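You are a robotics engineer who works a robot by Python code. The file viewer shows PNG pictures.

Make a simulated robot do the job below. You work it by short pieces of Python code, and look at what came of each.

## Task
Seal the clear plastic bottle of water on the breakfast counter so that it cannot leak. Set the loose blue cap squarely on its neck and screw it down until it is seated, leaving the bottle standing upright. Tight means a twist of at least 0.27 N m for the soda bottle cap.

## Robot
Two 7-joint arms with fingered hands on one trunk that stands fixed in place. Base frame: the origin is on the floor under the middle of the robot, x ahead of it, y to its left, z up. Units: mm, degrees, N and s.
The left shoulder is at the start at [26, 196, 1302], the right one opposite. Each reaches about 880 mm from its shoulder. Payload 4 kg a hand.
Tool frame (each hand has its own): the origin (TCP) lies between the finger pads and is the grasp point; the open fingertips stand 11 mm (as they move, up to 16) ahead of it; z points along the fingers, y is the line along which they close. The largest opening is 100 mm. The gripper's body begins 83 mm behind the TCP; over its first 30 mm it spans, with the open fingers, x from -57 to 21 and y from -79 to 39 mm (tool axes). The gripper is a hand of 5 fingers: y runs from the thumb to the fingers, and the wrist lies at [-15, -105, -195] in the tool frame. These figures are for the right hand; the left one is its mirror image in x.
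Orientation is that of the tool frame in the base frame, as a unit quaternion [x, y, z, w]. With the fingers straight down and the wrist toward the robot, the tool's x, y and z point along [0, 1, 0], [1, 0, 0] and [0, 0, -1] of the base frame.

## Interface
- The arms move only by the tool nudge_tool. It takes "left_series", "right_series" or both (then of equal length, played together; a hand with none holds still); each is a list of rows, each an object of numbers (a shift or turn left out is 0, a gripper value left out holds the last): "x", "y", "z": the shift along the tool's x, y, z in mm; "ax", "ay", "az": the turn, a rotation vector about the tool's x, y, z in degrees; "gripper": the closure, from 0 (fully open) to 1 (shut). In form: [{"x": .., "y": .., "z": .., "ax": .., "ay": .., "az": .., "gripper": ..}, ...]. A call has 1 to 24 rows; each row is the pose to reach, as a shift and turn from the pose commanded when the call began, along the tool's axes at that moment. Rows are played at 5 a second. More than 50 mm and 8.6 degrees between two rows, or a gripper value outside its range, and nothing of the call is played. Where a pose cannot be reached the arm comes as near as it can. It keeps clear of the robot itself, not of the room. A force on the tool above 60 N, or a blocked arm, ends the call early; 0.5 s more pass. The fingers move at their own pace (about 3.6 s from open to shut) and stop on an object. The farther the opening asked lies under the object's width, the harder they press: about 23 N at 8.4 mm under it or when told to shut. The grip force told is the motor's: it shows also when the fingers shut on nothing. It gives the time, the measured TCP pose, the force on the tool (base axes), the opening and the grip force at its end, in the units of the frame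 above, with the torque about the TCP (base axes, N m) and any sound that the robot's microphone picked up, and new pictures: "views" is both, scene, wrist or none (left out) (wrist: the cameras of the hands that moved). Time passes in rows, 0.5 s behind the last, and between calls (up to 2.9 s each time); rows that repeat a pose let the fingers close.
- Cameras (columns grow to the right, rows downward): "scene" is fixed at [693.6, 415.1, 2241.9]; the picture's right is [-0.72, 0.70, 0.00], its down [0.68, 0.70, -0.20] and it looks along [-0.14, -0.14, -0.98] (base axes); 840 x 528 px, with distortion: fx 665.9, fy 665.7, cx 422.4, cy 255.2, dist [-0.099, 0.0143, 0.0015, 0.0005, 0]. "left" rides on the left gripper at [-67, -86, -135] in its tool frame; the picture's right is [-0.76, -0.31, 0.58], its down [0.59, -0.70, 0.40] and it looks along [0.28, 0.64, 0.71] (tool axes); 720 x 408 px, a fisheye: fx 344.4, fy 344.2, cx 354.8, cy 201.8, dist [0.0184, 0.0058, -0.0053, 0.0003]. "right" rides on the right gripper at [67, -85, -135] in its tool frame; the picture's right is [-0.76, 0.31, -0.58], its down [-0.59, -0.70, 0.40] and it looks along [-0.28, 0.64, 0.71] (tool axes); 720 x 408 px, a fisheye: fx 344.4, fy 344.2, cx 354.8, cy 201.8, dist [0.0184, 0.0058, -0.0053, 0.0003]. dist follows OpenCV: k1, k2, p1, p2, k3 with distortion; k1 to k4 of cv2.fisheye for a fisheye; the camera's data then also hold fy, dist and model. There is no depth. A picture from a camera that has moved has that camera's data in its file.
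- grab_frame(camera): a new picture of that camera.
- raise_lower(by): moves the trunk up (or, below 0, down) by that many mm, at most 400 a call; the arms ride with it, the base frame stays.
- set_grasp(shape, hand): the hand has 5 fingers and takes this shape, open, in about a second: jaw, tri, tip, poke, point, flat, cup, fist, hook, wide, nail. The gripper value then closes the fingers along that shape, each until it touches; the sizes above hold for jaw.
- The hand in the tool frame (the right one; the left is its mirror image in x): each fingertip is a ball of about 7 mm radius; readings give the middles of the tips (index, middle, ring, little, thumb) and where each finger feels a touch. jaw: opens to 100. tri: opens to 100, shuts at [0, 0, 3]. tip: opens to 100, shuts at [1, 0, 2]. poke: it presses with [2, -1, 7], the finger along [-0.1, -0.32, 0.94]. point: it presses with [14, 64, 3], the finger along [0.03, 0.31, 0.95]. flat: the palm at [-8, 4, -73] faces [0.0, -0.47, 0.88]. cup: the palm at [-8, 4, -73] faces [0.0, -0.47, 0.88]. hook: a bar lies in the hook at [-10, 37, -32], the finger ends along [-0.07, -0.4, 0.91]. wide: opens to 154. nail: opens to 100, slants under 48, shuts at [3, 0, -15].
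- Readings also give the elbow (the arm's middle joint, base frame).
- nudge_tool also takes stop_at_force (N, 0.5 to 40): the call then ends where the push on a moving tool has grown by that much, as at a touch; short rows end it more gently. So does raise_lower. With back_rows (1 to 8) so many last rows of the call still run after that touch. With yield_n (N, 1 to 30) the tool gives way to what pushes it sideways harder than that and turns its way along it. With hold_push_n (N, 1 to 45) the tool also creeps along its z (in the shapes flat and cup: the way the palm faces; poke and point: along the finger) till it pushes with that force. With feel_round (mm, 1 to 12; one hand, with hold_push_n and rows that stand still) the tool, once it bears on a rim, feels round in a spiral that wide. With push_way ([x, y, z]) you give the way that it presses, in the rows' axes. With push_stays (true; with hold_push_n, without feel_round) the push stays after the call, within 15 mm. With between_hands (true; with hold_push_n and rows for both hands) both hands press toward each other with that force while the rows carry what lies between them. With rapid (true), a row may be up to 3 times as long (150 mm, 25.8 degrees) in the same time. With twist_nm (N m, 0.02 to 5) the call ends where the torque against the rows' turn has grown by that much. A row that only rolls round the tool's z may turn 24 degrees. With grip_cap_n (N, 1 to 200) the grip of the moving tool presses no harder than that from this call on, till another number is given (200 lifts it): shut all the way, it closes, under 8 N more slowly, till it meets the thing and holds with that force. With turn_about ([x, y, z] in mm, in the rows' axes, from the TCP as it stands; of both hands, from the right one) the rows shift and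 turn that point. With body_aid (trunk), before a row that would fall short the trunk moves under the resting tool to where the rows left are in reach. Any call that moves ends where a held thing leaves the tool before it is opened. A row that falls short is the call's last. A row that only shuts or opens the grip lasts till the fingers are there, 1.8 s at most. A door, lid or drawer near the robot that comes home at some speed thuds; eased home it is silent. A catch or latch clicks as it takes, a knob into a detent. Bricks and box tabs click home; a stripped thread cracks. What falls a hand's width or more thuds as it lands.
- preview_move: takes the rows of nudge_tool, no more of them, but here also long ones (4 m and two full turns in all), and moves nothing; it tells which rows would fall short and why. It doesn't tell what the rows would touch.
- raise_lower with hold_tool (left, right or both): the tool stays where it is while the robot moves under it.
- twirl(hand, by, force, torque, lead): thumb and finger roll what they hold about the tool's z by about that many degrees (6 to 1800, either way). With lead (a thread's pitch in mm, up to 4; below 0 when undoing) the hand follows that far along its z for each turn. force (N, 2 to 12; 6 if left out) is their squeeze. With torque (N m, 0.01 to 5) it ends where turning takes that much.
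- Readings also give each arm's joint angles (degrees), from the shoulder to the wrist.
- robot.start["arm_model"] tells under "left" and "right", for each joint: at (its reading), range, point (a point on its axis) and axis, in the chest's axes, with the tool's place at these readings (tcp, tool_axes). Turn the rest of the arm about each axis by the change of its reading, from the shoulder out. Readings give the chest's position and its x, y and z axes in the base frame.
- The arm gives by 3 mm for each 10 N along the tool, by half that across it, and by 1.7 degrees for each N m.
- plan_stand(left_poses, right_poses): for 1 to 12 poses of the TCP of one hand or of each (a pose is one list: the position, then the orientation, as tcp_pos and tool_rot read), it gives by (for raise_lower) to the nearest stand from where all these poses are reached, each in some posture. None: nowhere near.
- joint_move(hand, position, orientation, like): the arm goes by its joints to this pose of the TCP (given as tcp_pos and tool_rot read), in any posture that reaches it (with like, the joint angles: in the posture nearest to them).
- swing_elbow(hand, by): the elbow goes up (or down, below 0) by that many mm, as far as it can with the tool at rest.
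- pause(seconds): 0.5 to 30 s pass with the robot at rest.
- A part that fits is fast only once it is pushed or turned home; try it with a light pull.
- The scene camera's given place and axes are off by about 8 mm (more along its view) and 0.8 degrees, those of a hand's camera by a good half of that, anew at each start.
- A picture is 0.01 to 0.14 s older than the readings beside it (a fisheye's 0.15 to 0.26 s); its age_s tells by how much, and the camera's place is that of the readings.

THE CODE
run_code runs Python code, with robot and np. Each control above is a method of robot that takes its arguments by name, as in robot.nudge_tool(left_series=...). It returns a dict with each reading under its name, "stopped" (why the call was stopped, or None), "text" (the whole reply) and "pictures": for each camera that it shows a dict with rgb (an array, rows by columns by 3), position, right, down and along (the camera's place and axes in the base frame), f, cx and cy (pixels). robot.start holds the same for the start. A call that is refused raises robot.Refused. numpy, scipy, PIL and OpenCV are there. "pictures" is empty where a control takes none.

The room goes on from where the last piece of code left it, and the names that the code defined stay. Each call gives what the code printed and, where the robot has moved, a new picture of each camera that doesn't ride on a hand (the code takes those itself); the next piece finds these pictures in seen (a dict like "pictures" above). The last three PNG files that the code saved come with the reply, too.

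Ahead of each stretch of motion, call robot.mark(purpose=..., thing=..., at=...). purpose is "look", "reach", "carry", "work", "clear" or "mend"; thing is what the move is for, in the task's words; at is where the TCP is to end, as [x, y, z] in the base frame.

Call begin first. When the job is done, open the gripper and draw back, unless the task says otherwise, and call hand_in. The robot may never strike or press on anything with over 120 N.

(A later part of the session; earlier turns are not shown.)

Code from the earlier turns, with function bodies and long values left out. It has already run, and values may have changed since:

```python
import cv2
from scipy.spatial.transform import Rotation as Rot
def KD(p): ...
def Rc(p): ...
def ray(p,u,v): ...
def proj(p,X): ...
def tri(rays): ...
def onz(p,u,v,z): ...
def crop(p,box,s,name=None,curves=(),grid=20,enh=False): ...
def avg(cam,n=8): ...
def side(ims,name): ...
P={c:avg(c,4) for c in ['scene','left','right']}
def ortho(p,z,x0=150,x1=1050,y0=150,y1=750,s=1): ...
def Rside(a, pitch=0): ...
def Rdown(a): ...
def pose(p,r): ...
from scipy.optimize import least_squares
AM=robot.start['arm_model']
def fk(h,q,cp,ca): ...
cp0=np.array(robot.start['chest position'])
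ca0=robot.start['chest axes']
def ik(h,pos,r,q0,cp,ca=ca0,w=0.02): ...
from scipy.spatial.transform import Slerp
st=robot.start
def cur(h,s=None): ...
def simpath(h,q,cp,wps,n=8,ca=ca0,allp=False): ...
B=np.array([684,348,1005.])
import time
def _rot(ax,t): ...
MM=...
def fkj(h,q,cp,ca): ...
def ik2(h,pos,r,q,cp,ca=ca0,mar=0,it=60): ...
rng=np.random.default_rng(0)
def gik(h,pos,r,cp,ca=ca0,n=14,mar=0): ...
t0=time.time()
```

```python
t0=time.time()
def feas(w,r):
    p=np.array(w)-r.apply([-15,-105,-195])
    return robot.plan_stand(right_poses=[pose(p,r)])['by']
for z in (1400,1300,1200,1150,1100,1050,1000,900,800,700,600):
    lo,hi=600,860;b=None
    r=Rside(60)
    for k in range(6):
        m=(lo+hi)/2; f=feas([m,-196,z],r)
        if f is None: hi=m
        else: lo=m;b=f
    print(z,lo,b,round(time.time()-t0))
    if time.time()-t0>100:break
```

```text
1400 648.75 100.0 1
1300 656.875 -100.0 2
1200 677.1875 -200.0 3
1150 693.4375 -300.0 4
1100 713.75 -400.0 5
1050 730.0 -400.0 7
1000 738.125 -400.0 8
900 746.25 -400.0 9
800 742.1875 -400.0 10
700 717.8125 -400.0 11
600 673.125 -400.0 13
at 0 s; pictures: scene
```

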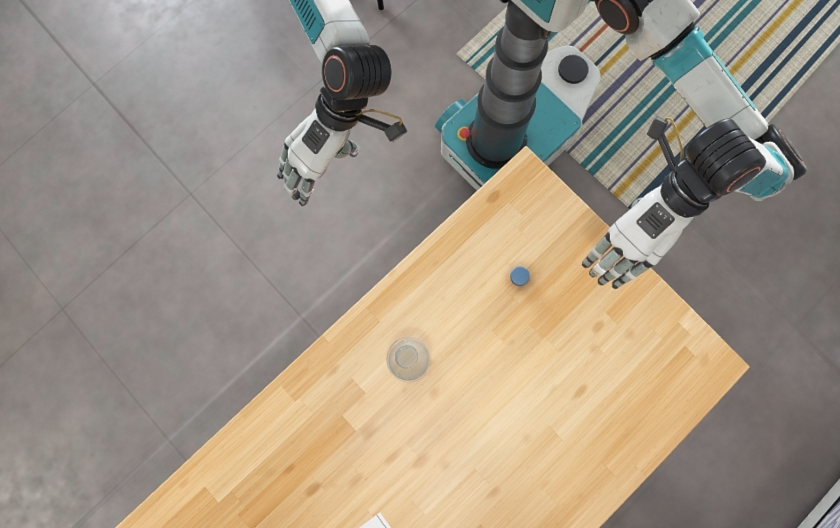

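```python
def chest(dz):
    dx=np.interp(-dz,[0,100,200,300,400],[0,10,30,56,91]); th=np.arcsin((15.6+dx)/545)
    return cp0+[dx,0,dz],Rot.from_euler('y',th).as_matrix().T
for dz in (-200,-250,-300,-350):
    cp,ca=chest(dz)
    for a in (50,60,70,80):
        o=gik('right',B,Rside(a),cp,ca,mar=3)[0]; print('R',dz,a,o[0].round(0),round(o[1],1),o[2][3].round(0))
    for a in (-50,-30,-10,20,50,70,90):
        o=gik('left',[684,348,1125],Rdown(a),cp,ca,mar=3)[0]; print('L',dz,a,o[0].round(0),round(o[1],1),o[2][3].round(0))
    o=gik('left',[408,378,925],Rdown(30),cp,ca,mar=3)[0]; print('Lcap',dz,o[0].round(0),round(o[1],1),o[2][3].round(0))
```

```text
R -200 50 [ 80. -20. -90.  52. 161.  57.   4.] 15.7 [ 356.  -50. 1014.]
R -200 60 [ 72. -20. -75.  51. 153.  44.  -4.] 0.2 [348. -50. 989.]
R -200 70 [ 70. -17. -70.  52. 154.  30. -11.] 0.1 [352. -70. 977.]
R -200 80 [  80.  -12.  -86.   50.  -26.  -20. -169.] 0.1 [ 374.  -92. 1019.]
L -200 -50 [ 122.   32. -120.   24.  -35.   85.  122.] 0.2 [ 335.  354. 1227.]
L -200 -30 [118.  -3.  93.  49. -73. -93. -72.] 0.1 [ 373.  208. 1236.]
L -200 -10 [ 132.   44. -121.   61.  113.  -63.    2.] 0.0 [ 275.  417. 1250.]
L -200 20 [ 117.   45.  -89.   68. -106.   83. -139.] 0.1 [ 300.  419. 1201.]
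L -200 50 [ 133.   33. -125.   62.  -92.   83. -109.] 0.0 [ 302.  364. 1274.]
L -200 70 [ 131.   24. -132.   52.  -86.   91.  -96.] 0.1 [ 325.  318. 1279.]
L -200 90 [ 105.   -8.   52.   31.  -95. -102.   58.] 0.1 [ 390.  175. 1182.]
Lcap -200 [-49.  86.  59. 139.  57. -86.  75.] 0.0 [  66.  541. 1089.]
R -250 50 [  95.  -20. -101.   58.   -1.  -62. -169.] 11.9 [ 381.  -50. 1038.]
R -250 60 [ 77. -18. -74.  58. -19. -49. 169.] 0.2 [372. -60. 958.]
R -250 70 [ 73. -16. -66.  60. -16. -36. 158.] 0.1 [372. -77. 937.]
R -250 80 [ 111.  -18. -131.   58.  -15.  -32. -120.] 0.1 [ 382.  -67. 1116.]
L -250 -50 [120.  26. -73.  11. -79.  98. 123.] 2.0 [ 358.  322. 1190.]
L -250 -30 [116.  41. -72.  44.  94. -89. -23.] 0.1 [ 328.  398. 1155.]
L -250 -10 [118.  45. -79.  57.  87. -84.   3.] 0.0 [ 312.  417. 1157.]
L -250 20 [ 135.   42. -112.   64.  -90.   78. -141.] 0.1 [ 289.  404. 1216.]
L -250 50 [ 144.   27. -139.   59.  102.  -80.   66.] 0.1 [ 297.  337. 1268.]
L -250 70 [ 104.  -10.   42.   48.  -82. -100.   30.] 0.1 [ 403.  156. 1124.]
L -250 90 [ 128.   11. -137.   23.  -82.  105.  -96.] 0.2 [ 369.  245. 1212.]
Lcap -250 [164. -11. 140. 139. 113.  23.  75.] 0.2 [ 216.  150. 1358.]
R -300 50 [ 87. -20. -78.  61. -11. -64. 169.] 9.3 [390. -50. 951.]
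R -300 60 [ 77. -20. -63.  63. -19. -52. 156.] 0.1 [380. -53. 905.]
R -300 70 [ 120.  -19. -127.   65.   10.  -41. -139.] 0.0 [ 379.  -60. 1108.]
R -300 80 [ 100.   -8.  -97.   63.   -3.  -29. -169.] 0.1 [ 417. -115. 1016.]
L -300 -50 [ 124.   24.  -39.   11.   66. -103.  -56.] 9.2 [ 359.  320. 1164.]
L -300 -30 [ 140.   34. -128.   36.  -41.   80.  148.] 0.1 [ 314.  368. 1190.]
L -300 -10 [ 141.   39. -118.   51.  116.  -75.   -2.] 0.1 [ 294.  394. 1187.]
L -300 20 [129.  40. -88.  58.  77. -92.  34.] 0.0 [ 320.  396. 1150.]
L -300 50 [ 109.   -9.   40.   53.  -71. -101.    8.] 0.1 [ 411.  162. 1095.]
L -300 70 [ 124.  -14.   79.   40. -118.  -90.   34.] 0.1 [ 384.  144. 1157.]
L -300 90 [ 125.   -1.   84.   11.   53.  105. -116.] 4.7 [ 383.  220. 1165.]
Lcap -300 [ 61.  97. -29. 138.  76. -93.  71.] 0.1 [  77.  539. 1036.]
R -350 50 [ 96. -20. -79.  64.  -4. -69. 169.] 6.3 [412. -50. 941.]
R -350 60 [ 121.  -18. -111.   67. -160.   55.   19.] 0.0 [ 398.  -63. 1060.]
R -350 70 [ 123.  -14. -115.   69.   14.  -43. -153.] 0.1 [ 402.  -84. 1071.]
R -350 80 [ 95.  -8. -77.  68.   8. -33. 159.] 0.0 [ 435. -118.  933.]
L -350 -50 [ 131.   24.  -44.   11. -110.  105.  127.] 16.8 [ 362.  319. 1137.]
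L -350 -30 [131.  29. -67.  22. -94. 100. 149.] 0.1 [ 359.  339. 1126.]
L -350 -10 [133.  -4.  82.  43. -78. -98. -47.] 0.1 [ 381.  205. 1148.]
L -350 20 [ 127.   35.  -66.   52. -119.  104. -153.] 0.2 [ 356.  372. 1098.]
L -350 50 [ 140.   29. -104.   46. -103.  102. -124.] 0.1 [ 341.  336. 1152.]
L -350 70 [ 127.   -8.   64.   30. -104. -100.   34.] 0.1 [ 396.  176. 1124.]
L -350 90 [ 129.    0.   46.   11.  -91. -111.   60.] 11.5 [ 387.  219. 1139.]
Lcap -350 [ 112.   91.  -64.  136.   82. -106.   68.] 0.1 [117. 541. 968.]
at 0 s; pictures: none, as the robot has not moved
```

```python
VIEWS=[]
def rec(cam,s,n=4,tag=''):
    p=avg(cam,n); p['cam']=cam; p['tag']=tag
    if cam!='scene':
        p['tcp'],p['rot']=cur(cam,s); p['tips']=np.array(s[cam+'_fingertips'])
    VIEWS.append(p); return p
for c in P:
    P[c]['cam']=c;P[c]['tag']='start'
    if c!='scene': P[c]['tcp'],P[c]['rot']=cur(c,robot.start); P[c]['tips']=np.array(robot.start[c+'_fingertips'])
    VIEWS.append(P[c])
robot.mark(purpose='reach',thing='blue cap',at=[349,448,1065])
st=robot.raise_lower(by=-220); print(st['text'])
L1=rec('left',st,tag='low');R1=rec('right',st,tag='low')
crop(L1,(0,0,720,408),2,'a.png',grid=50);crop(R1,(0,0,720,408),2,'b.png',grid=50)
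```

```text
time_s: 3.2
left_tcp_pos: [348.6, 448.2, 1065.0]
left_tool_rot: [0.707, 0.708, 0.0, -0.001]
left_contact_force: [0.2, -0.4, -0.3]
left_wrist_torque: [-0.04, -0.02, -0.01]
left_grip_width: 99.8
left_gripper_force: 0.1
left_shape: jaw
left_fingertips: [[-6.6, 54.8, -0.1], [10.8, 57.1, 3.7], [27.3, 57.6, -0.2], [42.8, 53.6, -20.7], [0.5, -57.9, 3.1]]
left_joint angles: [16.7, 69.0, 50.5, 123.5, 84.6, -116.5, 18.5]
left_elbow: [98.2, 526.1, 981.8]
right_tcp_pos: [585.7, 58.3, 1001.9]
right_tool_rot: [0.707, 0.707, 0.0, 0.0]
right_contact_force: [0.4, 0.5, -0.6]
right_wrist_torque: [-0.01, 0.01, 0.04]
right_grip_width: 99.8
right_gripper_force: 0.0
right_shape: jaw
right_fingertips: [[6.6, 54.8, -0.3], [-11.2, 56.7, 4.4], [-28.2, 57.2, -0.6], [-43.4, 53.7, -21.4], [-0.4, -58.3, 3.3]]
right_joint angles: [114.7, 16.2, -90.1, 95.5, -110.4, 86.1, -100.0]
right_elbow: [384.6, -263.9, 1174.9]
trunk travel left (down, up): [-279.0, 468.0]
chest position: [50.3, -0.7, 1081.7]
chest axes: [[0.9892, 0.0001, -0.1468], [-0.0001, 1.0, -0.0002], [0.1468, 0.0002, 0.9892]]
at 3 s; pictures: scene, a.png, b.png
```

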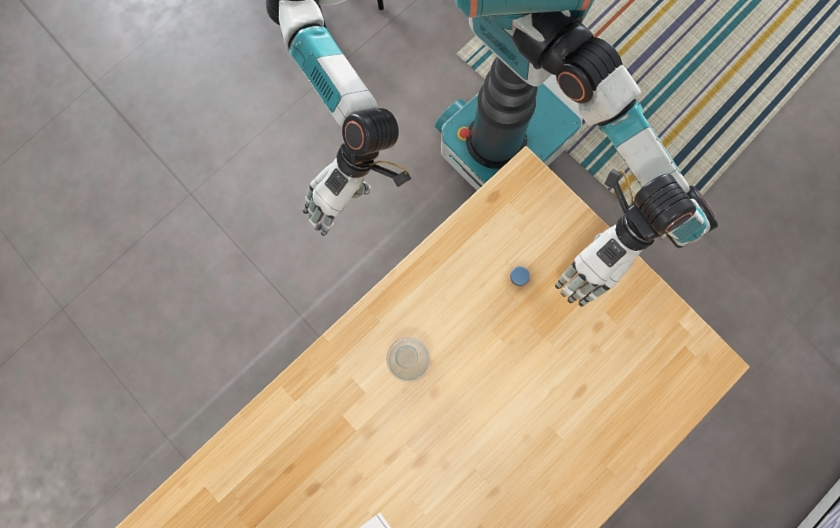

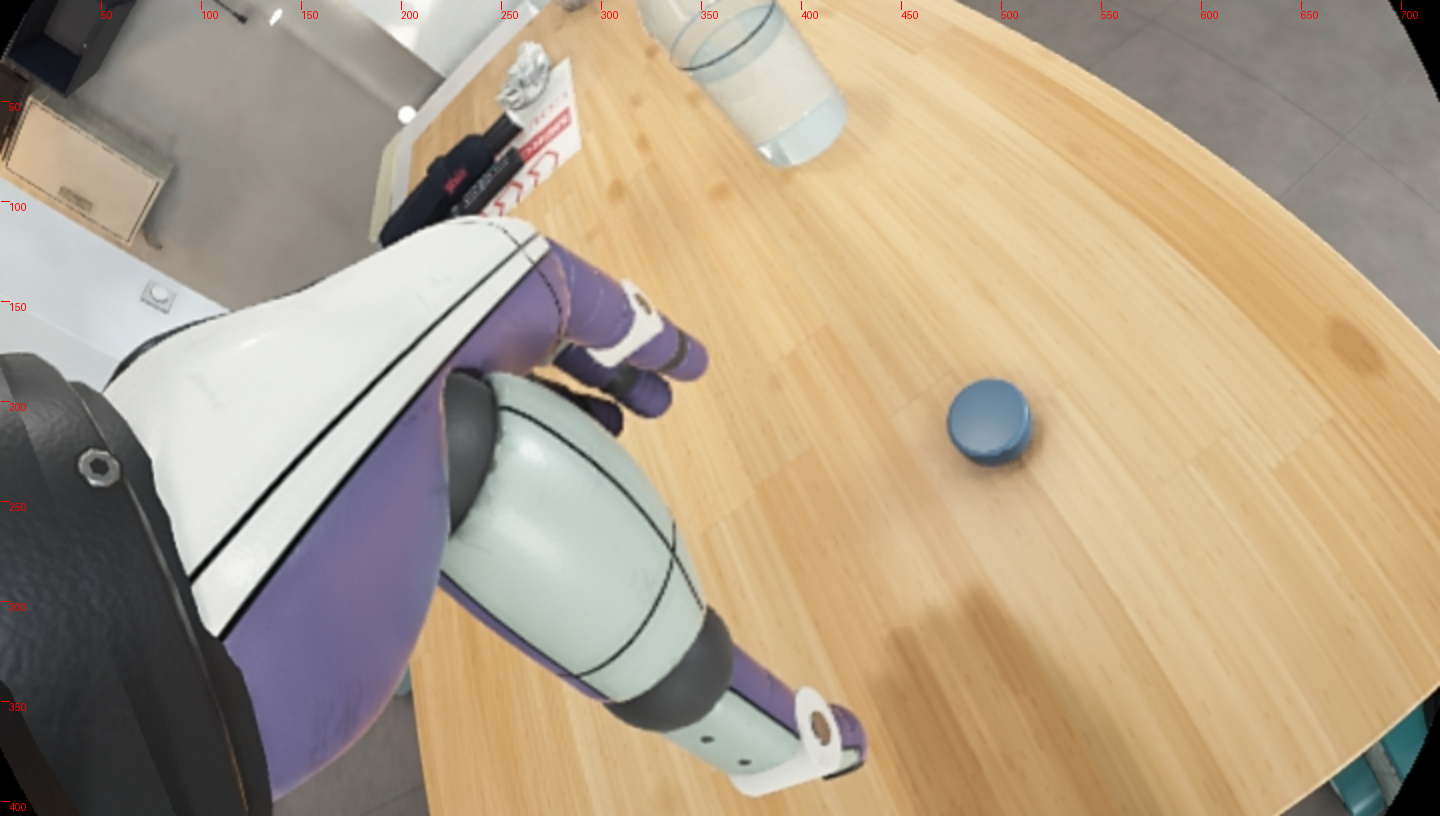

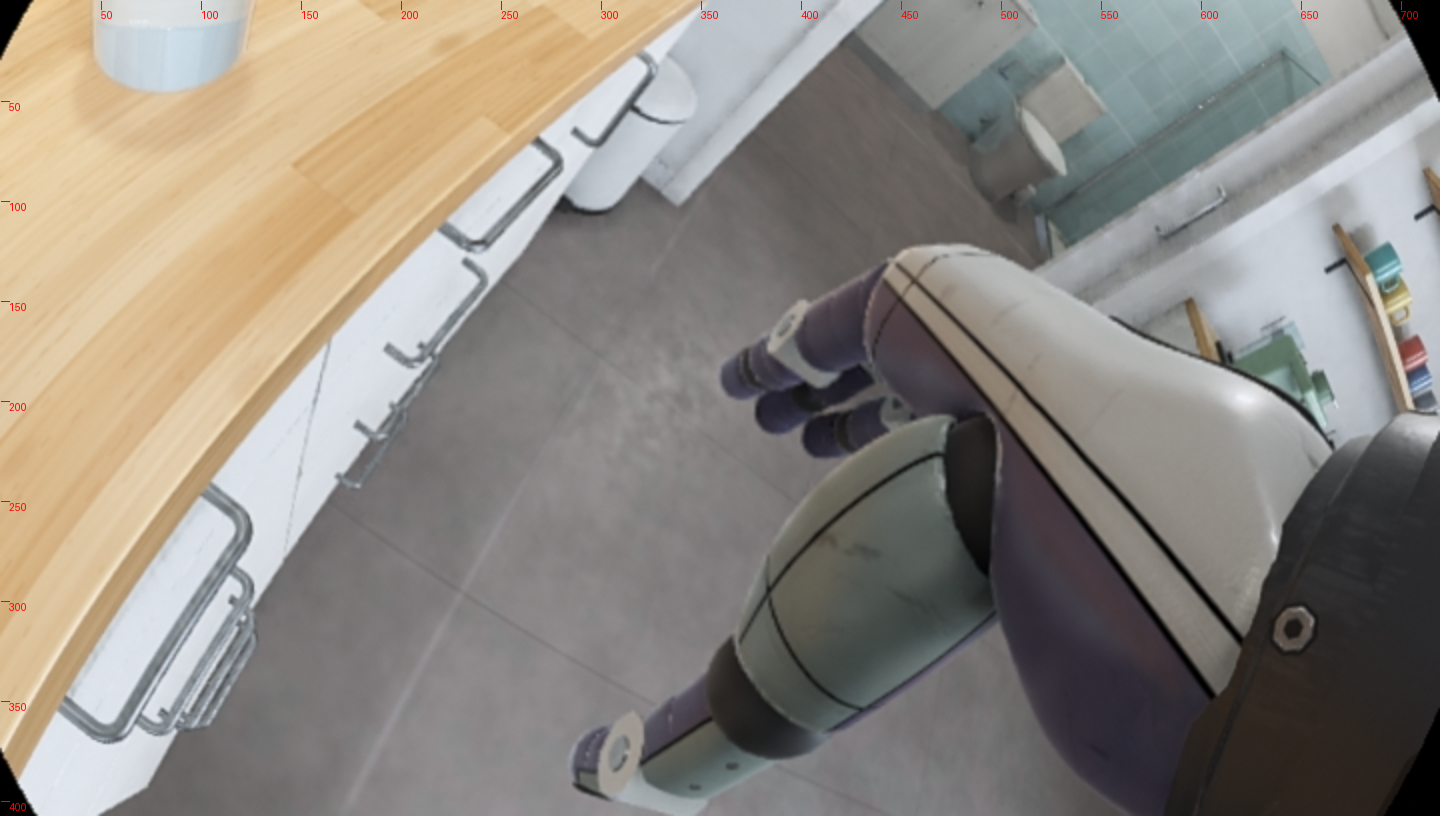

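```python
from scipy.ndimage import gaussian_filter
CAL={c:np.zeros(6) for c in ('scene','left','right')}; ZT=908.; VD={}
def cor(p,cal=None,vd=None):
    cal=CAL if cal is None else cal; c=cal[p['cam']].copy()
    vd=VD.get(id(p)) if vd is None else vd
    if vd is not None: c=c+vd
    R0=Rc(p);U,_,Vt=np.linalg.svd(R0);R0=U@Vt; R1_=R0@Rot.from_rotvec(np.radians(c[3:])).as_matrix()
    q=dict(p);q['position']=p['position']+R0@c[:3];q['right'],q['down'],q['along']=R1_.T;return q
def rays(p,uv):
    K,D=KD(p); pt=np.array(uv,float).reshape(-1,1,2)
    n=(cv2.fisheye.undistortPoints(pt,K,D) if p['model']=='fisheye' else cv2.undistortPoints(pt,K,D))[:,0]
    d=np.c_[n,np.ones(len(n))]@Rc(p).T; return d/np.linalg.norm(d,axis=1)[:,None]
def onzs(p,uv,z):
    d=rays(p,uv);return p['position']+d*((z-p['position'][2])/d[:,2])[:,None]
X0,X1,Y0,Y1=180,1100,180,760
def feat(p):
    q=cor(p);im=ortho(q,ZT,X0,X1,Y0,Y1).astype(float)
    m=(im[...,0]>120)&(im[...,0]-im[...,2]>45)&(im[...,0]>im[...,1])
    m=cv2.erode(m.astype(np.uint8),np.ones((7,7)))>0
    # mask the bottle
    mm=np.ones(m.shape,np.uint8)
    for z in np.arange(ZT,1125,5):
        o=q['position']
        if z>o[2]-10:break
        k=(ZT-o[2])/(z-o[2]);c=o+(np.array([684,348,z])-o)*k
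        cv2.circle(mm,(int(Y1-c[1]),int(X1-c[0])),int((43 if z<1070 else 28)*k),0,-1)
    m&=mm>0
    g=np.log(im[...,1]+im[...,2]+10);w=m.astype(float)
    f=gaussian_filter(g*w,1.5)/(gaussian_filter(w,1.5)+1e-6)-gaussian_filter(g*w,8)/(gaussian_filter(w,8)+1e-6)
    return (f*w).astype(np.float32),m,q
def match(views,sr=16,h=22,thr=.72):
    F=[feat(p) for p in views];out=[]
    for i in range(len(views)):
        fi,mi,qi=F[i]
        gx=cv2.Sobel(fi,cv2.CV_32F,0,1);ok=cv2.erode(mi.astype(np.uint8),np.ones((2*h+1,2*h+1)),borderValue=0)
        pts=cv2.goodFeaturesToTrack(fi,120,.08,20,mask=ok,blockSize=21)
        if pts is None: continue
        for j in range(len(views)):
            if j==i:continue
            fj,mj,qj=F[j];A=[];Bb=[]
            for u,v in pts[:,0].astype(int):
                if min(u,v)<h+sr or v+h+sr+1>fi.shape[0] or u+h+sr+1>fi.shape[1]:continue
                if mj[v-h:v+h+1,u-h:u+h+1].mean()<.97:continue
                c=cv2.matchTemplate(fj[v-h-sr:v+h+sr+1,u-h-sr:u+h+sr+1],fi[v-h:v+h+1,u-h:u+h+1],cv2.TM_CCOEFF_NORMED)
                a,b=np.unravel_index(c.argmax(),c.shape)
                if c[a,b]<thr or min(a,b)<1 or max(a,b)>2*sr-1:continue
                ca_=2*c[a,b]-c[a-1,b]-c[a+1,b];cb=2*c[a,b]-c[a,b-1]-c[a,b+1]
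                if min(ca_,cb)<.006:continue
                dv=a-sr+(c[a+1,b]-c[a-1,b])/2/ca_;du=b-sr+(c[a,b+1]-c[a,b-1])/2/cb
                A.append([X1-v,Y1-u,ZT]);Bb.append([X1-v-dv,Y1-u-du,ZT])
            if A: out.append((i,j,proj(qi,A),proj(qj,Bb)))
    return out
TIPOBS=[]  # (view, tool point, pixel)
def ba(views,M,zprior=None):
    global ZT
    cams=['scene','left','right'];n=len(views)
    def un(x): return {c:x[6*k:6*k+6] for k,c in enumerate(cams)},x[18],x[19:].reshape(n,6)
    def f(x):
        cal,z,vd=un(x);Q=[cor(p,cal,vd[k]) for k,p in enumerate(views)];r=[]
        for i,j,a,b in M:
            e=(onzs(Q[i],a,z)-onzs(Q[j],b,z))[:,:2].ravel()/1.0
            r.append(np.sign(e)*np.sqrt(np.log1p(e*e)))
        for p,X,uv in TIPOBS:
            r.append((proj(cor(p,cal,np.zeros(6)),p['tcp']+p['rot'].apply(X))[0]-uv)/1.2)
        r.append(cal['scene']/[6,6,10,.6,.6,.6]);r+= [cal[c]/[3,3,4,.35,.35,.35] for c in cams[1:]]
        r.append((vd/[.35,.35,.35,.06,.06,.06]).ravel())
        if zprior: r.append([(z-zprior[0])/zprior[1]])
        return np.concatenate(r)
    s=least_squares(f,np.r_[np.concatenate([CAL[c] for c in cams]),ZT,np.zeros(6*n)],x_scale='jac')
    cal,ZT,vd=un(s.x);CAL.update(cal)
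    for k,p in enumerate(views):VD[id(p)]=vd[k]
    sd=np.sqrt(np.diag(np.linalg.inv(s.jac.T@s.jac)))
    for k,c in enumerate(cams):print(c,CAL[c].round(2),sd[6*k:6*k+6].round(2))
    Q=[cor(p) for p in views]
    e=np.concatenate([np.linalg.norm(onzs(Q[i],a,ZT)-onzs(Q[j],b,ZT),axis=1) for i,j,a,b in M])
    print('ZT',round(ZT,1),sd[18].round(1),'n',len(e),'med',np.median(e).round(2),'vd max',np.abs(vd).max(0).round(2))
M=match(VIEWS,sr=24);ba(VIEWS,M);M=match(VIEWS,sr=6);print([(i,j,len(a)) for i,j,a,b in M]);ba(VIEWS,M)
def ball(p,X,r=7):
    d=X-p['position'];d/=np.linalg.norm(d);a=np.cross(d,[0.1,0.2,1]);a/=np.linalg.norm(a);b=np.cross(d,a);t=np.linspace(0,6.28,30)
    return np.r_[X+r*(np.outer(np.cos(t),a)+np.outer(np.sin(t),b)),[X]]
def tipc(p): return [ball(p,p['tcp']+p['rot'].apply(t)) for t in p['tips']]
side([crop(cor(L1),(290,150,370,230),9,curves=tipc(L1),grid=10),crop(cor(L1),(380,330,450,400),9,curves=tipc(L1),grid=10)],'a.png')
side([crop(cor(R1),(350,160,430,240),9,curves=tipc(R1),grid=10),crop(cor(R1),(270,338,340,408),9,curves=tipc(R1),grid=10)],'b.png')
```

```text
scene [-5.43  3.91 -2.53 -0.18 -0.66 -0.91] [4.65 4.1  3.62 0.18 0.2  0.23]
left [-1.07  5.21  1.15  0.26  0.26 -0.08] [2.24 2.19 2.69 0.14 0.11 0.16]
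right [ 4.41  0.65  1.    0.15 -0.05  0.12] [2.21 2.22 2.7  0.16 0.14 0.18]
ZT 896.1 2.7 n 151 med 0.24 vd max [0.23 0.19 0.18 0.06 0.06 0.02]
[(0, 1, 18), (0, 2, 13), (0, 3, 13), (0, 4, 2), (1, 0, 22), (1, 2, 6), (1, 3, 13), (1, 4, 3), (2, 0, 15), (2, 1, 6), (2, 3, 3), (2, 4, 4), (3, 0, 26), (3, 1, 22), (3, 2, 5), (3, 4, 2), (4, 0, 4), (4, 1, 2), (4, 2, 3), (4, 3, 2)]
scene [-5.35  3.8  -3.32 -0.19 -0.67 -0.91] [4.42 3.88 3.49 0.17 0.19 0.23]
left [-1.33  5.2   1.17  0.25  0.27 -0.09] [2.24 2.16 2.66 0.14 0.11 0.16]
right [ 4.41  0.9   1.3   0.22 -0.05  0.16] [2.19 2.21 2.67 0.16 0.13 0.17]
ZT 896.0 2.7 n 184 med 0.16 vd max [0.23 0.19 0.22 0.06 0.05 0.03]
at 3 s; pictures: a.png, b.png
```

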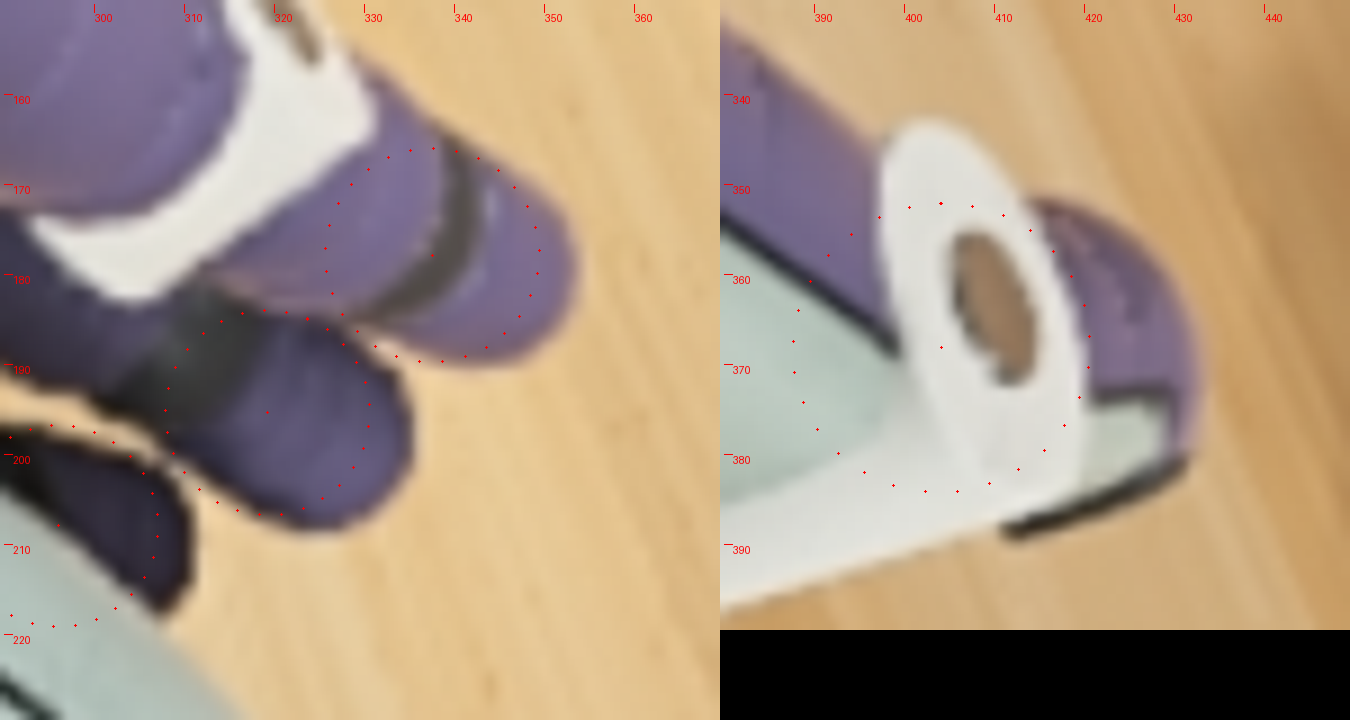

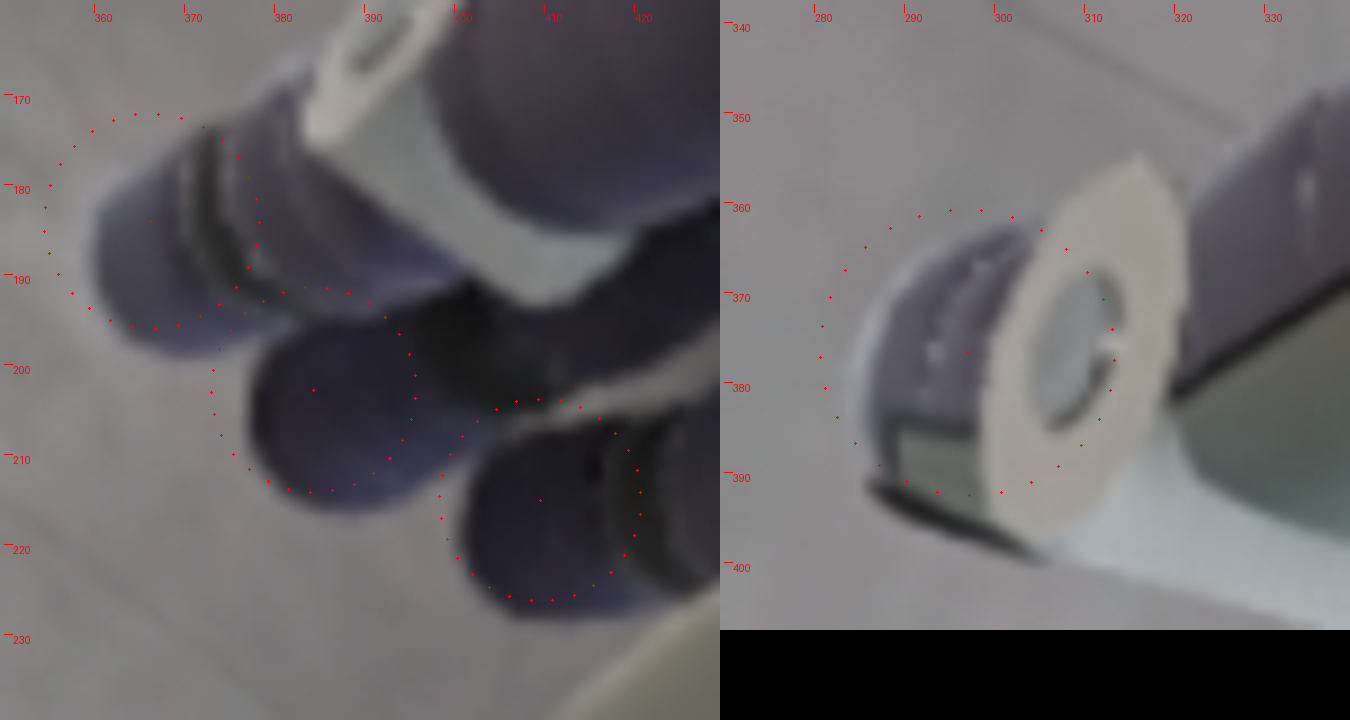

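```python
TIPOBS[:]=[(L1,L1['tips'][0],(342.3,179.0)),(L1,L1['tips'][1],(324.4,197.7)),(L1,L1['tips'][4],(416,369.3)),
 (R1,R1['tips'][0],(370.8,187.7)),(R1,R1['tips'][1],(388.3,205.5)),(R1,R1['tips'][2],(412,217.3)),(R1,R1['tips'][4],(301.5,379.5))]
ba(VIEWS,M)
for p,X,uv in TIPOBS: print((proj(cor(p),p['tcp']+p['rot'].apply(X))[0]-uv).round(1),end=' ')
S,L,R=[cor(P[c]) for c in ('scene','left','right')]
print('\nneck',tri([ray(L,404.5,69),ray(R,83,28),ray(S,406.5,357.5)]))
print('water',tri([ray(L,437.8,115),ray(R,82,104.5),ray(S,407.8,359)]))
print('cap',tri([ray(L,528.5,266.7),ray(S,519.3,275.3),ray(cor(L1),494,208.5)]))
def circ(c,z,r,n=48):
    t=np.linspace(0,2*np.pi,n,endpoint=False);return np.c_[c[0]+r*np.cos(t),c[1]+r*np.sin(t),np.full(n,z)]
Cc=tri([ray(L,528.5,266.7),ray(S,519.3,275.3),ray(cor(L1),494,208.5)])[0]
cv=[circ(Cc,Cc[2],19),circ(Cc,ZT,19)]
side([crop(cor(L1),(465,180,525,240),12,curves=cv,grid=10),crop(L,(505,245,555,295),10,curves=cv,grid=10),crop(S,(500,256,540,296),10,curves=cv,grid=10)],'a.png')
Nk=tri([ray(L,404.5,69),ray(R,83,28),ray(S,406.5,357.5)])[0]
cv=[circ(Nk,Nk[2],16),circ(Nk,ZT,36),circ(Nk,1010,38)]
side([crop(L,(380,50,490,170),6,grid=10,curves=cv),crop(R,(30,5,140,180),5,grid=10,curves=cv)],'b.png')
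side([crop(cor(L1),(310,0,440,100),6,grid=10,curves=cv),crop(cor(R1),(30,0,140,70),6,grid=10,curves=cv)],'c.png')
```

```text
scene [-6.51  5.97 -2.76 -0.2  -0.57 -0.62] [4.22 3.58 2.13 0.16 0.18 0.12]
left [-5.77  5.    3.12  0.41  0.39  0.14] [0.42 0.48 0.91 0.08 0.07 0.08]
right [ 2.37 -1.47  0.54  0.11  0.05  0.4 ] [0.46 0.53 0.9  0.11 0.1  0.09]
ZT 897.9 1.2 n 184 med 0.16 vd max [0.29 0.25 0.17 0.07 0.06 0.03]
[ 1.9 -0.3] [ 1.1 -1.2] [-0.8  1.1] [-2.   0.1] [-1.6  0.7] [-0.2  0.9] [0.7 1.2] 
neck (array([ 692.40989321,  351.98070889, 1108.23136331]), [np.float64(1.3), np.float64(0.6), np.float64(1.1)])
water (array([691.44778766, 350.59820214, 988.88631292]), [np.float64(0.1), np.float64(0.7), np.float64(0.7)])
cap (array([411.80552823, 379.75727963, 910.01148354]), [np.float64(0.3), np.float64(0.1), np.float64(0.2)])
at 3 s; pictures: a.png, b.png, c.png
```

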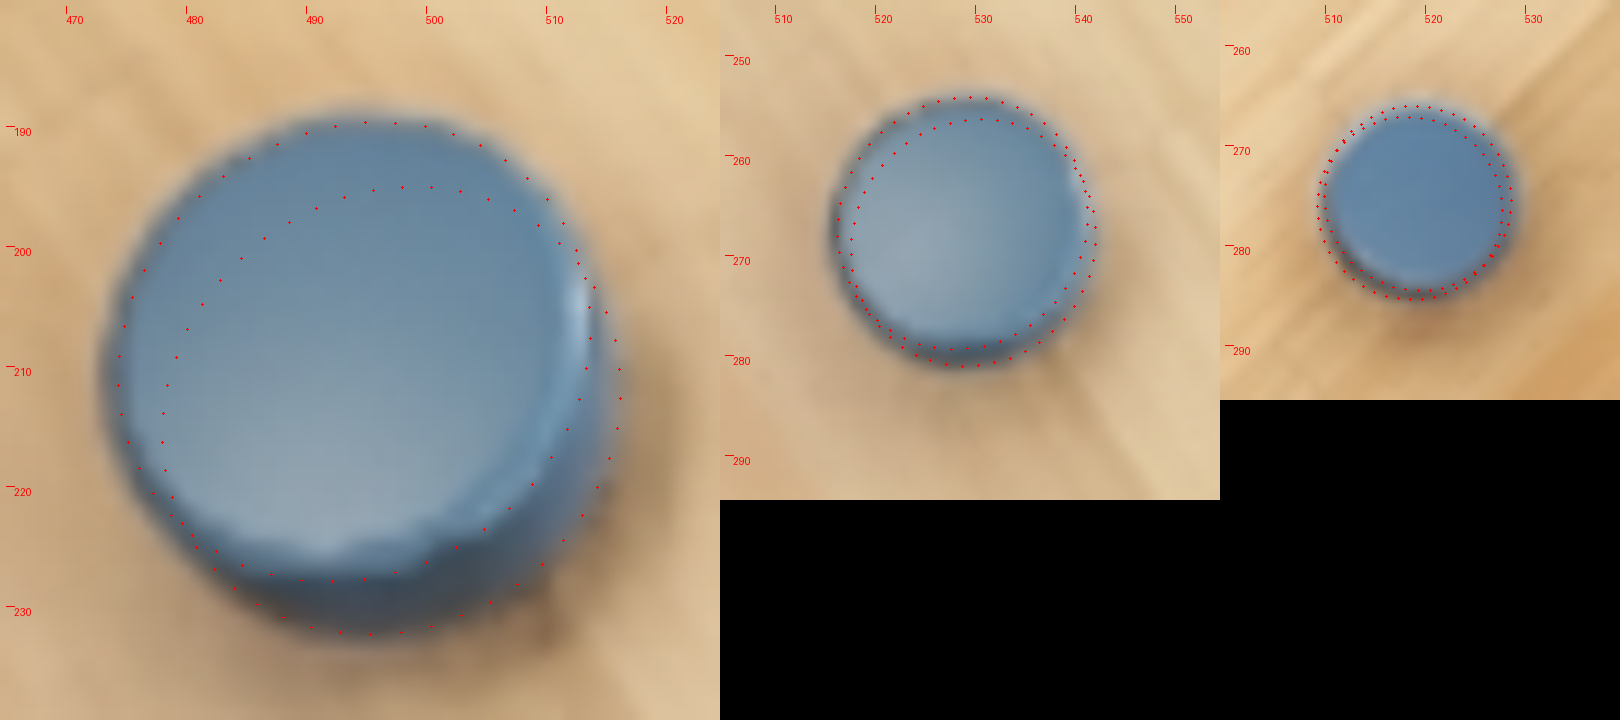

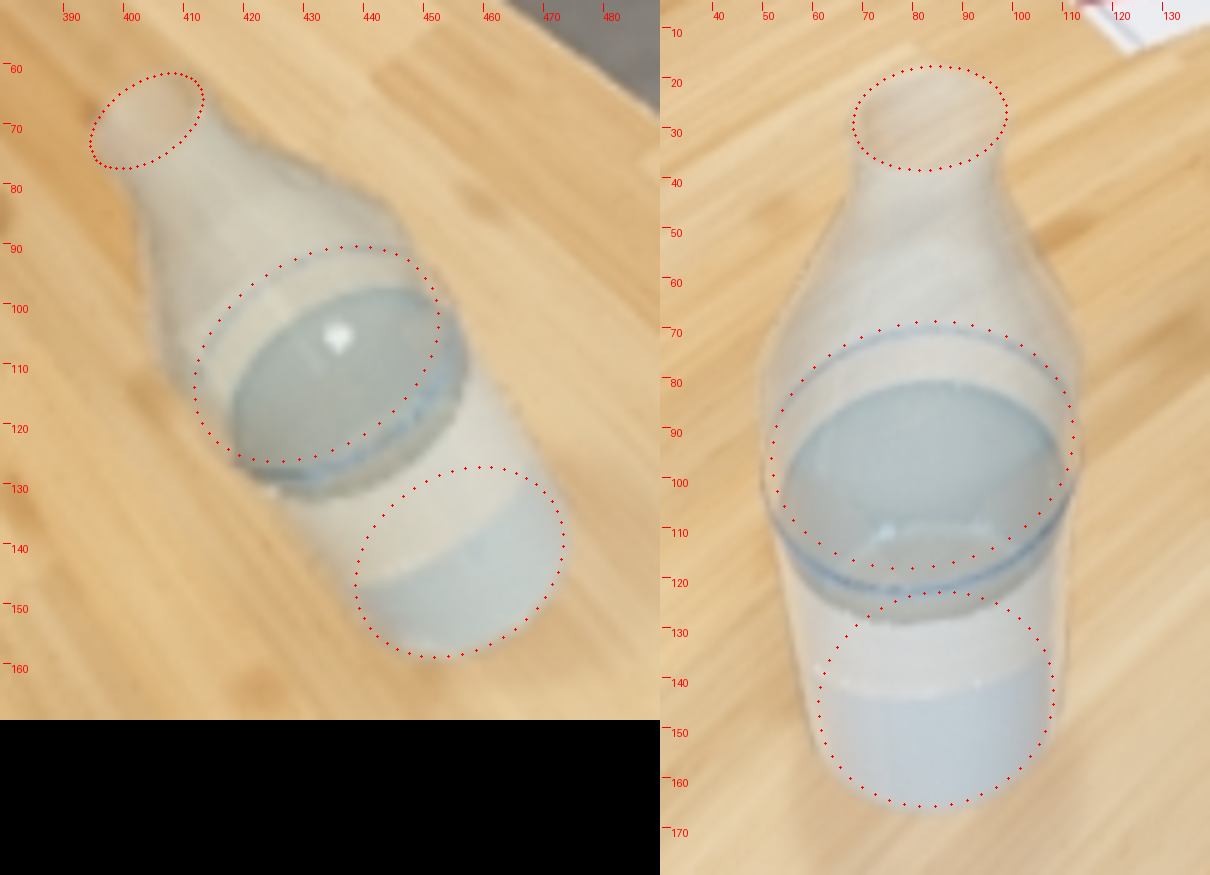

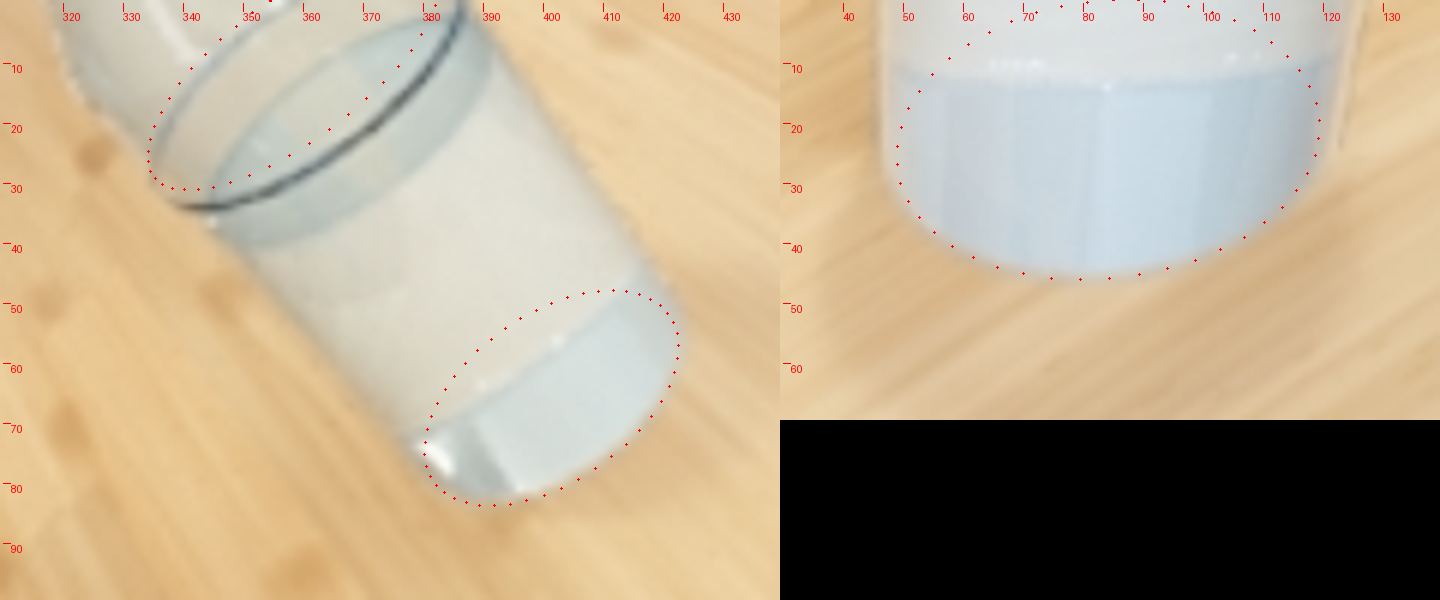

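```python
CMD={'left':(np.array([348.7,448.4,1064.9]),cur('left')[1]),'right':(np.array([585.3,58.1,1001.5]),cur('right')[1])}
def row(h,p,r,g=None):
    p0,r0=CMD[h];d=r0.inv().apply(np.array(p,float)-p0);a=np.degrees((r0.inv()*r).as_rotvec())
    o=dict(x=float(d[0]),y=float(d[1]),z=float(d[2]),ax=float(a[0]),ay=float(a[1]),az=float(a[2]))
    if g is not None:o['gripper']=float(g)
    return o
def line(a,b,n,ease=False):
    sl=Slerp([0,1],Rot.concatenate([a[1],b[1]]));s=np.linspace(0,1,n+1)[1:]
    if ease:s=.5*s+.5*(3*s*s-2*s**3)
    return [(np.array(a[0])+(np.array(b[0])-np.array(a[0]))*t,sl(min(t,1))) for t in s]
B=np.array([692,351,1000.])
for a in (62,70,78):
    r=Rside(a);pre=(B-r.apply([0,0,80]),r);path=line(CMD['right'],pre,14)+line(pre,(B+r.apply([0,0,3]),r),5)
    print(a,robot.preview_move(right_series=[row('right',*w) for w in path])['text'])
cp,ca=np.array(st['chest position']),st['chest axes']
for a in (62,70,78):
    for o in gik('right',B,Rside(a),cp,ca,n=20):
        if o[1]<1:print(a,o[0].round(0),o[2][3].round(0))
for a in (0,20):
    pre=([412,380,960],Rdown(a));g=([412,380,912],Rdown(a));up=([480,372,1100],Rdown(30));ov=([692,351,1150],Rdown(65));
    path=line(CMD['left'],pre,4)+line(pre,g,2)+line(g,up,5)+line(up,ov,5)+line(ov,([692,351,1115],Rdown(65)),1)+line(([692,351,1115],Rdown(65)),([692,351,1115],Rdown(-25)),6)
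    print(a,robot.preview_move(left_series=[row('left',*w) for w in path]))
```

```text
62 right hand would fall short: row 13, 14, 15, 16, 17, 18, 19 (row 13: the arm would meet the robot's body; short by 15.0 mm and 7.0 degrees; another posture of the arm reaches the last pose; with body_aid the robot looks for a place from which the rows are in reach)
right fingertips at the last pose, as now bent (base frame): [[740.0, 327.0, 1007.0], [744.0, 330.0, 990.0], [742.0, 326.0, 973.0], [729.0, 310.0, 958.0], [642.0, 383.0, 1001.0]]
70 right hand would fall short: row 11, 12, 13, 14, 15, 16, 17, 18, 19 (row 11: joint 5 at its end (1 is at the shoulder); short by 4.0 mm and 2.0 degrees; another posture of the arm reaches the last pose; with body_aid the robot looks for a place from which the rows are in reach)
right fingertips at the last pose, as now bent (base frame): [[743.0, 335.0, 1007.0], [746.0, 338.0, 990.0], [745.0, 334.0, 973.0], [734.0, 315.0, 958.0], [638.0, 376.0, 1001.0]]
78 right hand would fall short: row 15, 16, 17, 18, 19 (row 15: the arm would meet the robot's body; short by 15.0 mm and 0.0 degrees; another posture of the arm reaches the last pose; with body_aid the robot looks for a place from which the rows are in reach)
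right fingertips at the last pose, as now bent (base frame): [[745.0, 342.0, 1007.0], [748.0, 345.0, 990.0], [747.0, 342.0, 973.0], [739.0, 322.0, 958.0], [635.0, 368.0, 1001.0]]
62 [ 70. -23. -61.  50. -33. -38. 163.] [338. -39. 951.]
62 [ 70. -23. -60.  50. -33. -38. 163.] [338. -39. 950.]
62 [ 70. -23. -60.  50. -33. -37. 163.] [337. -39. 950.]
62 [ 70. -23. -60.  50. -33. -38. 163.] [338. -39. 951.]
62 [ 70. -23. -60.  50. 147.  38. -17.] [338. -39. 950.]
62 [ 70. -23. -60.  50. -33. -38. 163.] [338. -39. 950.]
62 [ 76. -21. -72.  50. -26. -41. 172.] [353. -50. 973.]
62 [ 70. -23. -60.  50. 147.  37. -17.] [337. -39. 950.]
62 [ 86. -19. -90.  50. 164.  44.   6.] [ 368.  -56. 1014.]
70 [ 67. -22. -52.  51. -27. -26. 148.] [334. -45. 937.]
70 [ 106.  -22. -128.   51.   -2.  -38. -136.] [ 369.  -45. 1105.]
70 [ 78. -17. -74.  51. -22. -31. 172.] [363. -69. 977.]
70 [  86.  -16.  -90.   51.  -17.  -34. -172.] [ 376.  -75. 1015.]
70 [ 66. -23. -49.  51. -27. -25. 145.] [331. -42. 933.]
70 [ 66. -23. -49.  51. -27. -25. 145.] [331. -42. 933.]
70 [ 89. -16. -94.  51. 164.  35.  12.] [ 378.  -75. 1026.]
70 [ 107.  -23. -131.   51.   -1.  -38. -134.] [ 367.  -42. 1109.]
70 [ 66. -23. -49.  51. -27. -25. 145.] [331. -42. 933.]
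70 [  86.  -16.  -90.   51.  -17.  -34. -172.] [ 376.  -75. 1015.]
78 [ 102.  -18. -120.   49.  -19.  -29. -132.] [ 380.  -68. 1086.]
78 [ 102.  -18. -121.   49.  -19.  -29. -132.] [ 380.  -67. 1088.]
78 [ 70. -19. -54.  49. -10. -17. 138.] [348. -62. 946.]
78 [ 106.  -21. -131.   49.  -17.  -31. -122.] [ 373.  -55. 1105.]
78 [ 109.  -23. -138.   49.  -15.  -32. -115.] [ 367.  -44. 1116.]
78 [ 74. -17. -64.  49. 164.  18. -24.] [360. -73. 963.]
78 [ 65. -23. -42.  49.  -2. -16. 116.] [331. -44. 932.]
78 [ 65. -23. -42.  49.  -2. -16. 116.] [331. -44. 932.]
78 [ 65. -23. -42.  49.  -2. -16. 116.] [331. -44. 932.]
78 [ 65. -23. -42.  49.  -2. -16. 116.] [331. -44. 932.]
0 {'stopped': None, 'text': 'every row is in reach\nleft fingertips at the last pose, as now bent (base frame): [[738.0, 323.0, 1115.0], [747.0, 337.0, 1111.0], [755.0, 352.0, 1115.0], [757.0, 368.0, 1136.0], [638.0, 376.0, 1112.0]]', 'every row is in reach': '', 'left fingertips at the last pose, as now bent (base frame)': [[738.0, 323.0, 1115.0], [747.0, 337.0, 1111.0], [755.0, 352.0, 1115.0], [757.0, 368.0, 1136.0], [638.0, 376.0, 1112.0]], 'pictures': {}}
20 {'stopped': None, 'text': 'left hand would fall short: row 16, 17 (row 16: joint 2 at its end (1 is at the shoulder); short by 19.0 mm and 3.0 degrees; another posture of the arm reaches the last pose; with body_aid the robot looks for a place from which the rows are in reach)\nleft fingertips at the last pose, as now bent (base frame): [[738.0, 323.0, 1115.0], [747.0, 337.0, 1111.0], [755.0, 352.0, 1115.0], [757.0, 368.0, 1136.0], [638.0, 376.0, 1112.0]]', 'left hand would fall short': 'row 16, 17 (row 16: joint 2 at its end (1 is at the shoulder); short by 19.0 mm and 3.0 degrees; another posture of the arm reaches the last pose; with body_aid the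 robot looks for a place from which the rows are in reach)', 'left fingertips at the last pose, as now bent (base frame)': [[738.0, 323.0, 1115.0], [747.0, 337.0, 1111.0], [755.0, 352.0, 1115.0], [757.0, 368.0, 1136.0], [638.0, 376.0, 1112.0]], 'pictures': {}}
at 3 s; pictures: scene
```

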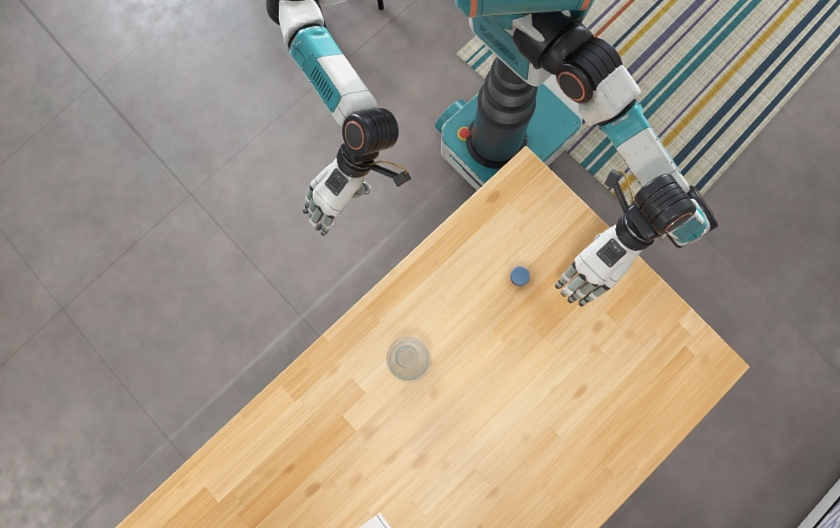

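```python
q0=np.array(st['right_joint angles'])
hb=np.array([[x,y,z] for x in(-58,24) for y in(-68,67) for z in(-100,11)])
for a in (74,80):
  r=Rside(a)
  qg,e,pts=ik2('right',B+r.apply([0,0,3]),r,[95,-14,-106,50,-18,-28,-148],cp,ca);print('grasp',a,qg.round(0),e.round(1),pts[3].round(0),pts[5].round(0))
  for back in (90,130):
    pre=B-r.apply([0,0,back])+[0,0,10]
    q1,e,pts=ik2('right',pre,r,qg,cp,ca);print(' pre',pre.round(0),q1.round(0),e.round(1))
    for s in np.linspace(0,1,9):
        t,Rt,pts,_=fkj('right',q0+(q1-q0)*s,cp,ca);H=t+hb@Rt.T
        print('    ',t.round(0),'minz',H[:,2].min().round(0),'maxy',H[:,1].max().round(0),'dB',np.linalg.norm(H[:,:2]-B[:2],axis=1).min().round(0),pts[5].round(0))
```

```text
grasp 74 [  96.  -17. -108.   49.  -15.  -31. -151.] 0.2 [ 380.  -71. 1058.] [538. 195. 985.]
 pre [ 667.  264. 1010.] [ 101.    2. -108.   78.  -14.  -41. -153.] 0.1
     [ 576.   57. 1008.] minz 997.0 maxy 81.0 dB 274.0 [ 470.   42. 1202.]
     [541. 122. 976.] minz 944.0 maxy 162.0 dB 210.0 [ 480.   52. 1177.]
     [508. 182. 966.] minz 917.0 maxy 234.0 dB 179.0 [ 489.   61. 1152.]
     [487. 235. 977.] minz 919.0 maxy 292.0 dB 158.0 [ 497.   70. 1126.]
     [487. 276. 999.] minz 939.0 maxy 332.0 dB 140.0 [ 503.   78. 1099.]
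     [ 512.  302. 1023.] minz 964.0 maxy 350.0 dB 120.0 [ 507.   86. 1073.]
     [ 556.  310. 1037.] minz 975.0 maxy 343.0 dB 72.0 [ 510.   93. 1047.]
     [ 612.  298. 1033.] minz 973.0 maxy 311.0 dB 42.0 [ 512.  100. 1021.]
     [ 667.  264. 1010.] minz 952.0 maxy 294.0 dB 104.0 [512. 106. 995.]
 pre [ 656.  226. 1010.] [ 102.    9. -109.   87.  -16.  -43. -153.] 0.0
     [ 576.   57. 1008.] minz 997.0 maxy 81.0 dB 274.0 [ 470.   42. 1202.]
     [540. 118. 976.] minz 944.0 maxy 159.0 dB 214.0 [ 478.   47. 1177.]
     [504. 174. 967.] minz 919.0 maxy 227.0 dB 188.0 [ 485.   52. 1151.]
     [481. 222. 978.] minz 921.0 maxy 280.0 dB 172.0 [ 491.   56. 1126.]
     [ 479.  258. 1001.] minz 942.0 maxy 314.0 dB 159.0 [ 496.   59. 1099.]
     [ 502.  279. 1026.] minz 966.0 maxy 327.0 dB 135.0 [ 499.   62. 1073.]
     [ 545.  282. 1040.] minz 977.0 maxy 315.0 dB 93.0 [ 501.   65. 1047.]
     [ 601.  264. 1035.] minz 974.0 maxy 278.0 dB 77.0 [ 502.   66. 1021.]
     [ 656.  226. 1010.] minz 952.0 maxy 255.0 dB 137.0 [501.  68. 995.]
grasp 80 [  94.  -15. -105.   47.  -26.  -23. -145.] 0.1 [ 383.  -79. 1051.] [555. 180. 985.]
 pre [ 676.  262. 1010.] [  99.    3. -107.   74.  -22.  -31. -148.] 0.0
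     [ 576.   57. 1008.] minz 997.0 maxy 81.0 dB 274.0 [ 470.   42. 1202.]
     [548. 115. 976.] minz 945.0 maxy 154.0 dB 215.0 [ 484.   50. 1178.]
     [522. 170. 964.] minz 916.0 maxy 220.0 dB 177.0 [ 496.   57. 1153.]
     [506. 219. 969.] minz 912.0 maxy 275.0 dB 158.0 [ 507.   63. 1127.]
     [508. 259. 986.] minz 925.0 maxy 314.0 dB 138.0 [ 517.   69. 1101.]
     [ 530.  286. 1007.] minz 946.0 maxy 335.0 dB 110.0 [ 525.   75. 1074.]
     [ 570.  297. 1022.] minz 962.0 maxy 333.0 dB 66.0 [ 531.   80. 1048.]
     [ 622.  289. 1024.] minz 964.0 maxy 308.0 dB 43.0 [ 536.   84. 1021.]
     [ 676.  262. 1010.] minz 952.0 maxy 285.0 dB 104.0 [539.  89. 995.]
 pre [ 669.  223. 1010.] [ 100.   10. -107.   82.  -24.  -32. -148.] 0.0
     [ 576.   57. 1008.] minz 997.0 maxy 81.0 dB 274.0 [ 470.   42. 1202.]
     [547. 111. 976.] minz 946.0 maxy 150.0 dB 219.0 [ 482.   45. 1178.]
     [520. 161. 964.] minz 917.0 maxy 211.0 dB 186.0 [ 493.   47. 1153.]
     [502. 206. 970.] minz 913.0 maxy 261.0 dB 170.0 [ 503.   49. 1127.]
     [503. 240. 988.] minz 927.0 maxy 296.0 dB 154.0 [ 512.   50. 1101.]
     [ 523.  262. 1009.] minz 948.0 maxy 311.0 dB 124.0 [ 519.   50. 1075.]
     [ 563.  268. 1024.] minz 964.0 maxy 304.0 dB 85.0 [ 525.   50. 1048.]
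     [ 615.  255. 1025.] minz 965.0 maxy 274.0 dB 78.0 [ 529.   50. 1022.]
     [ 669.  223. 1010.] minz 952.0 maxy 246.0 dB 137.0 [532.  49. 995.]
at 3 s; pictures: none, as the robot has not moved
```

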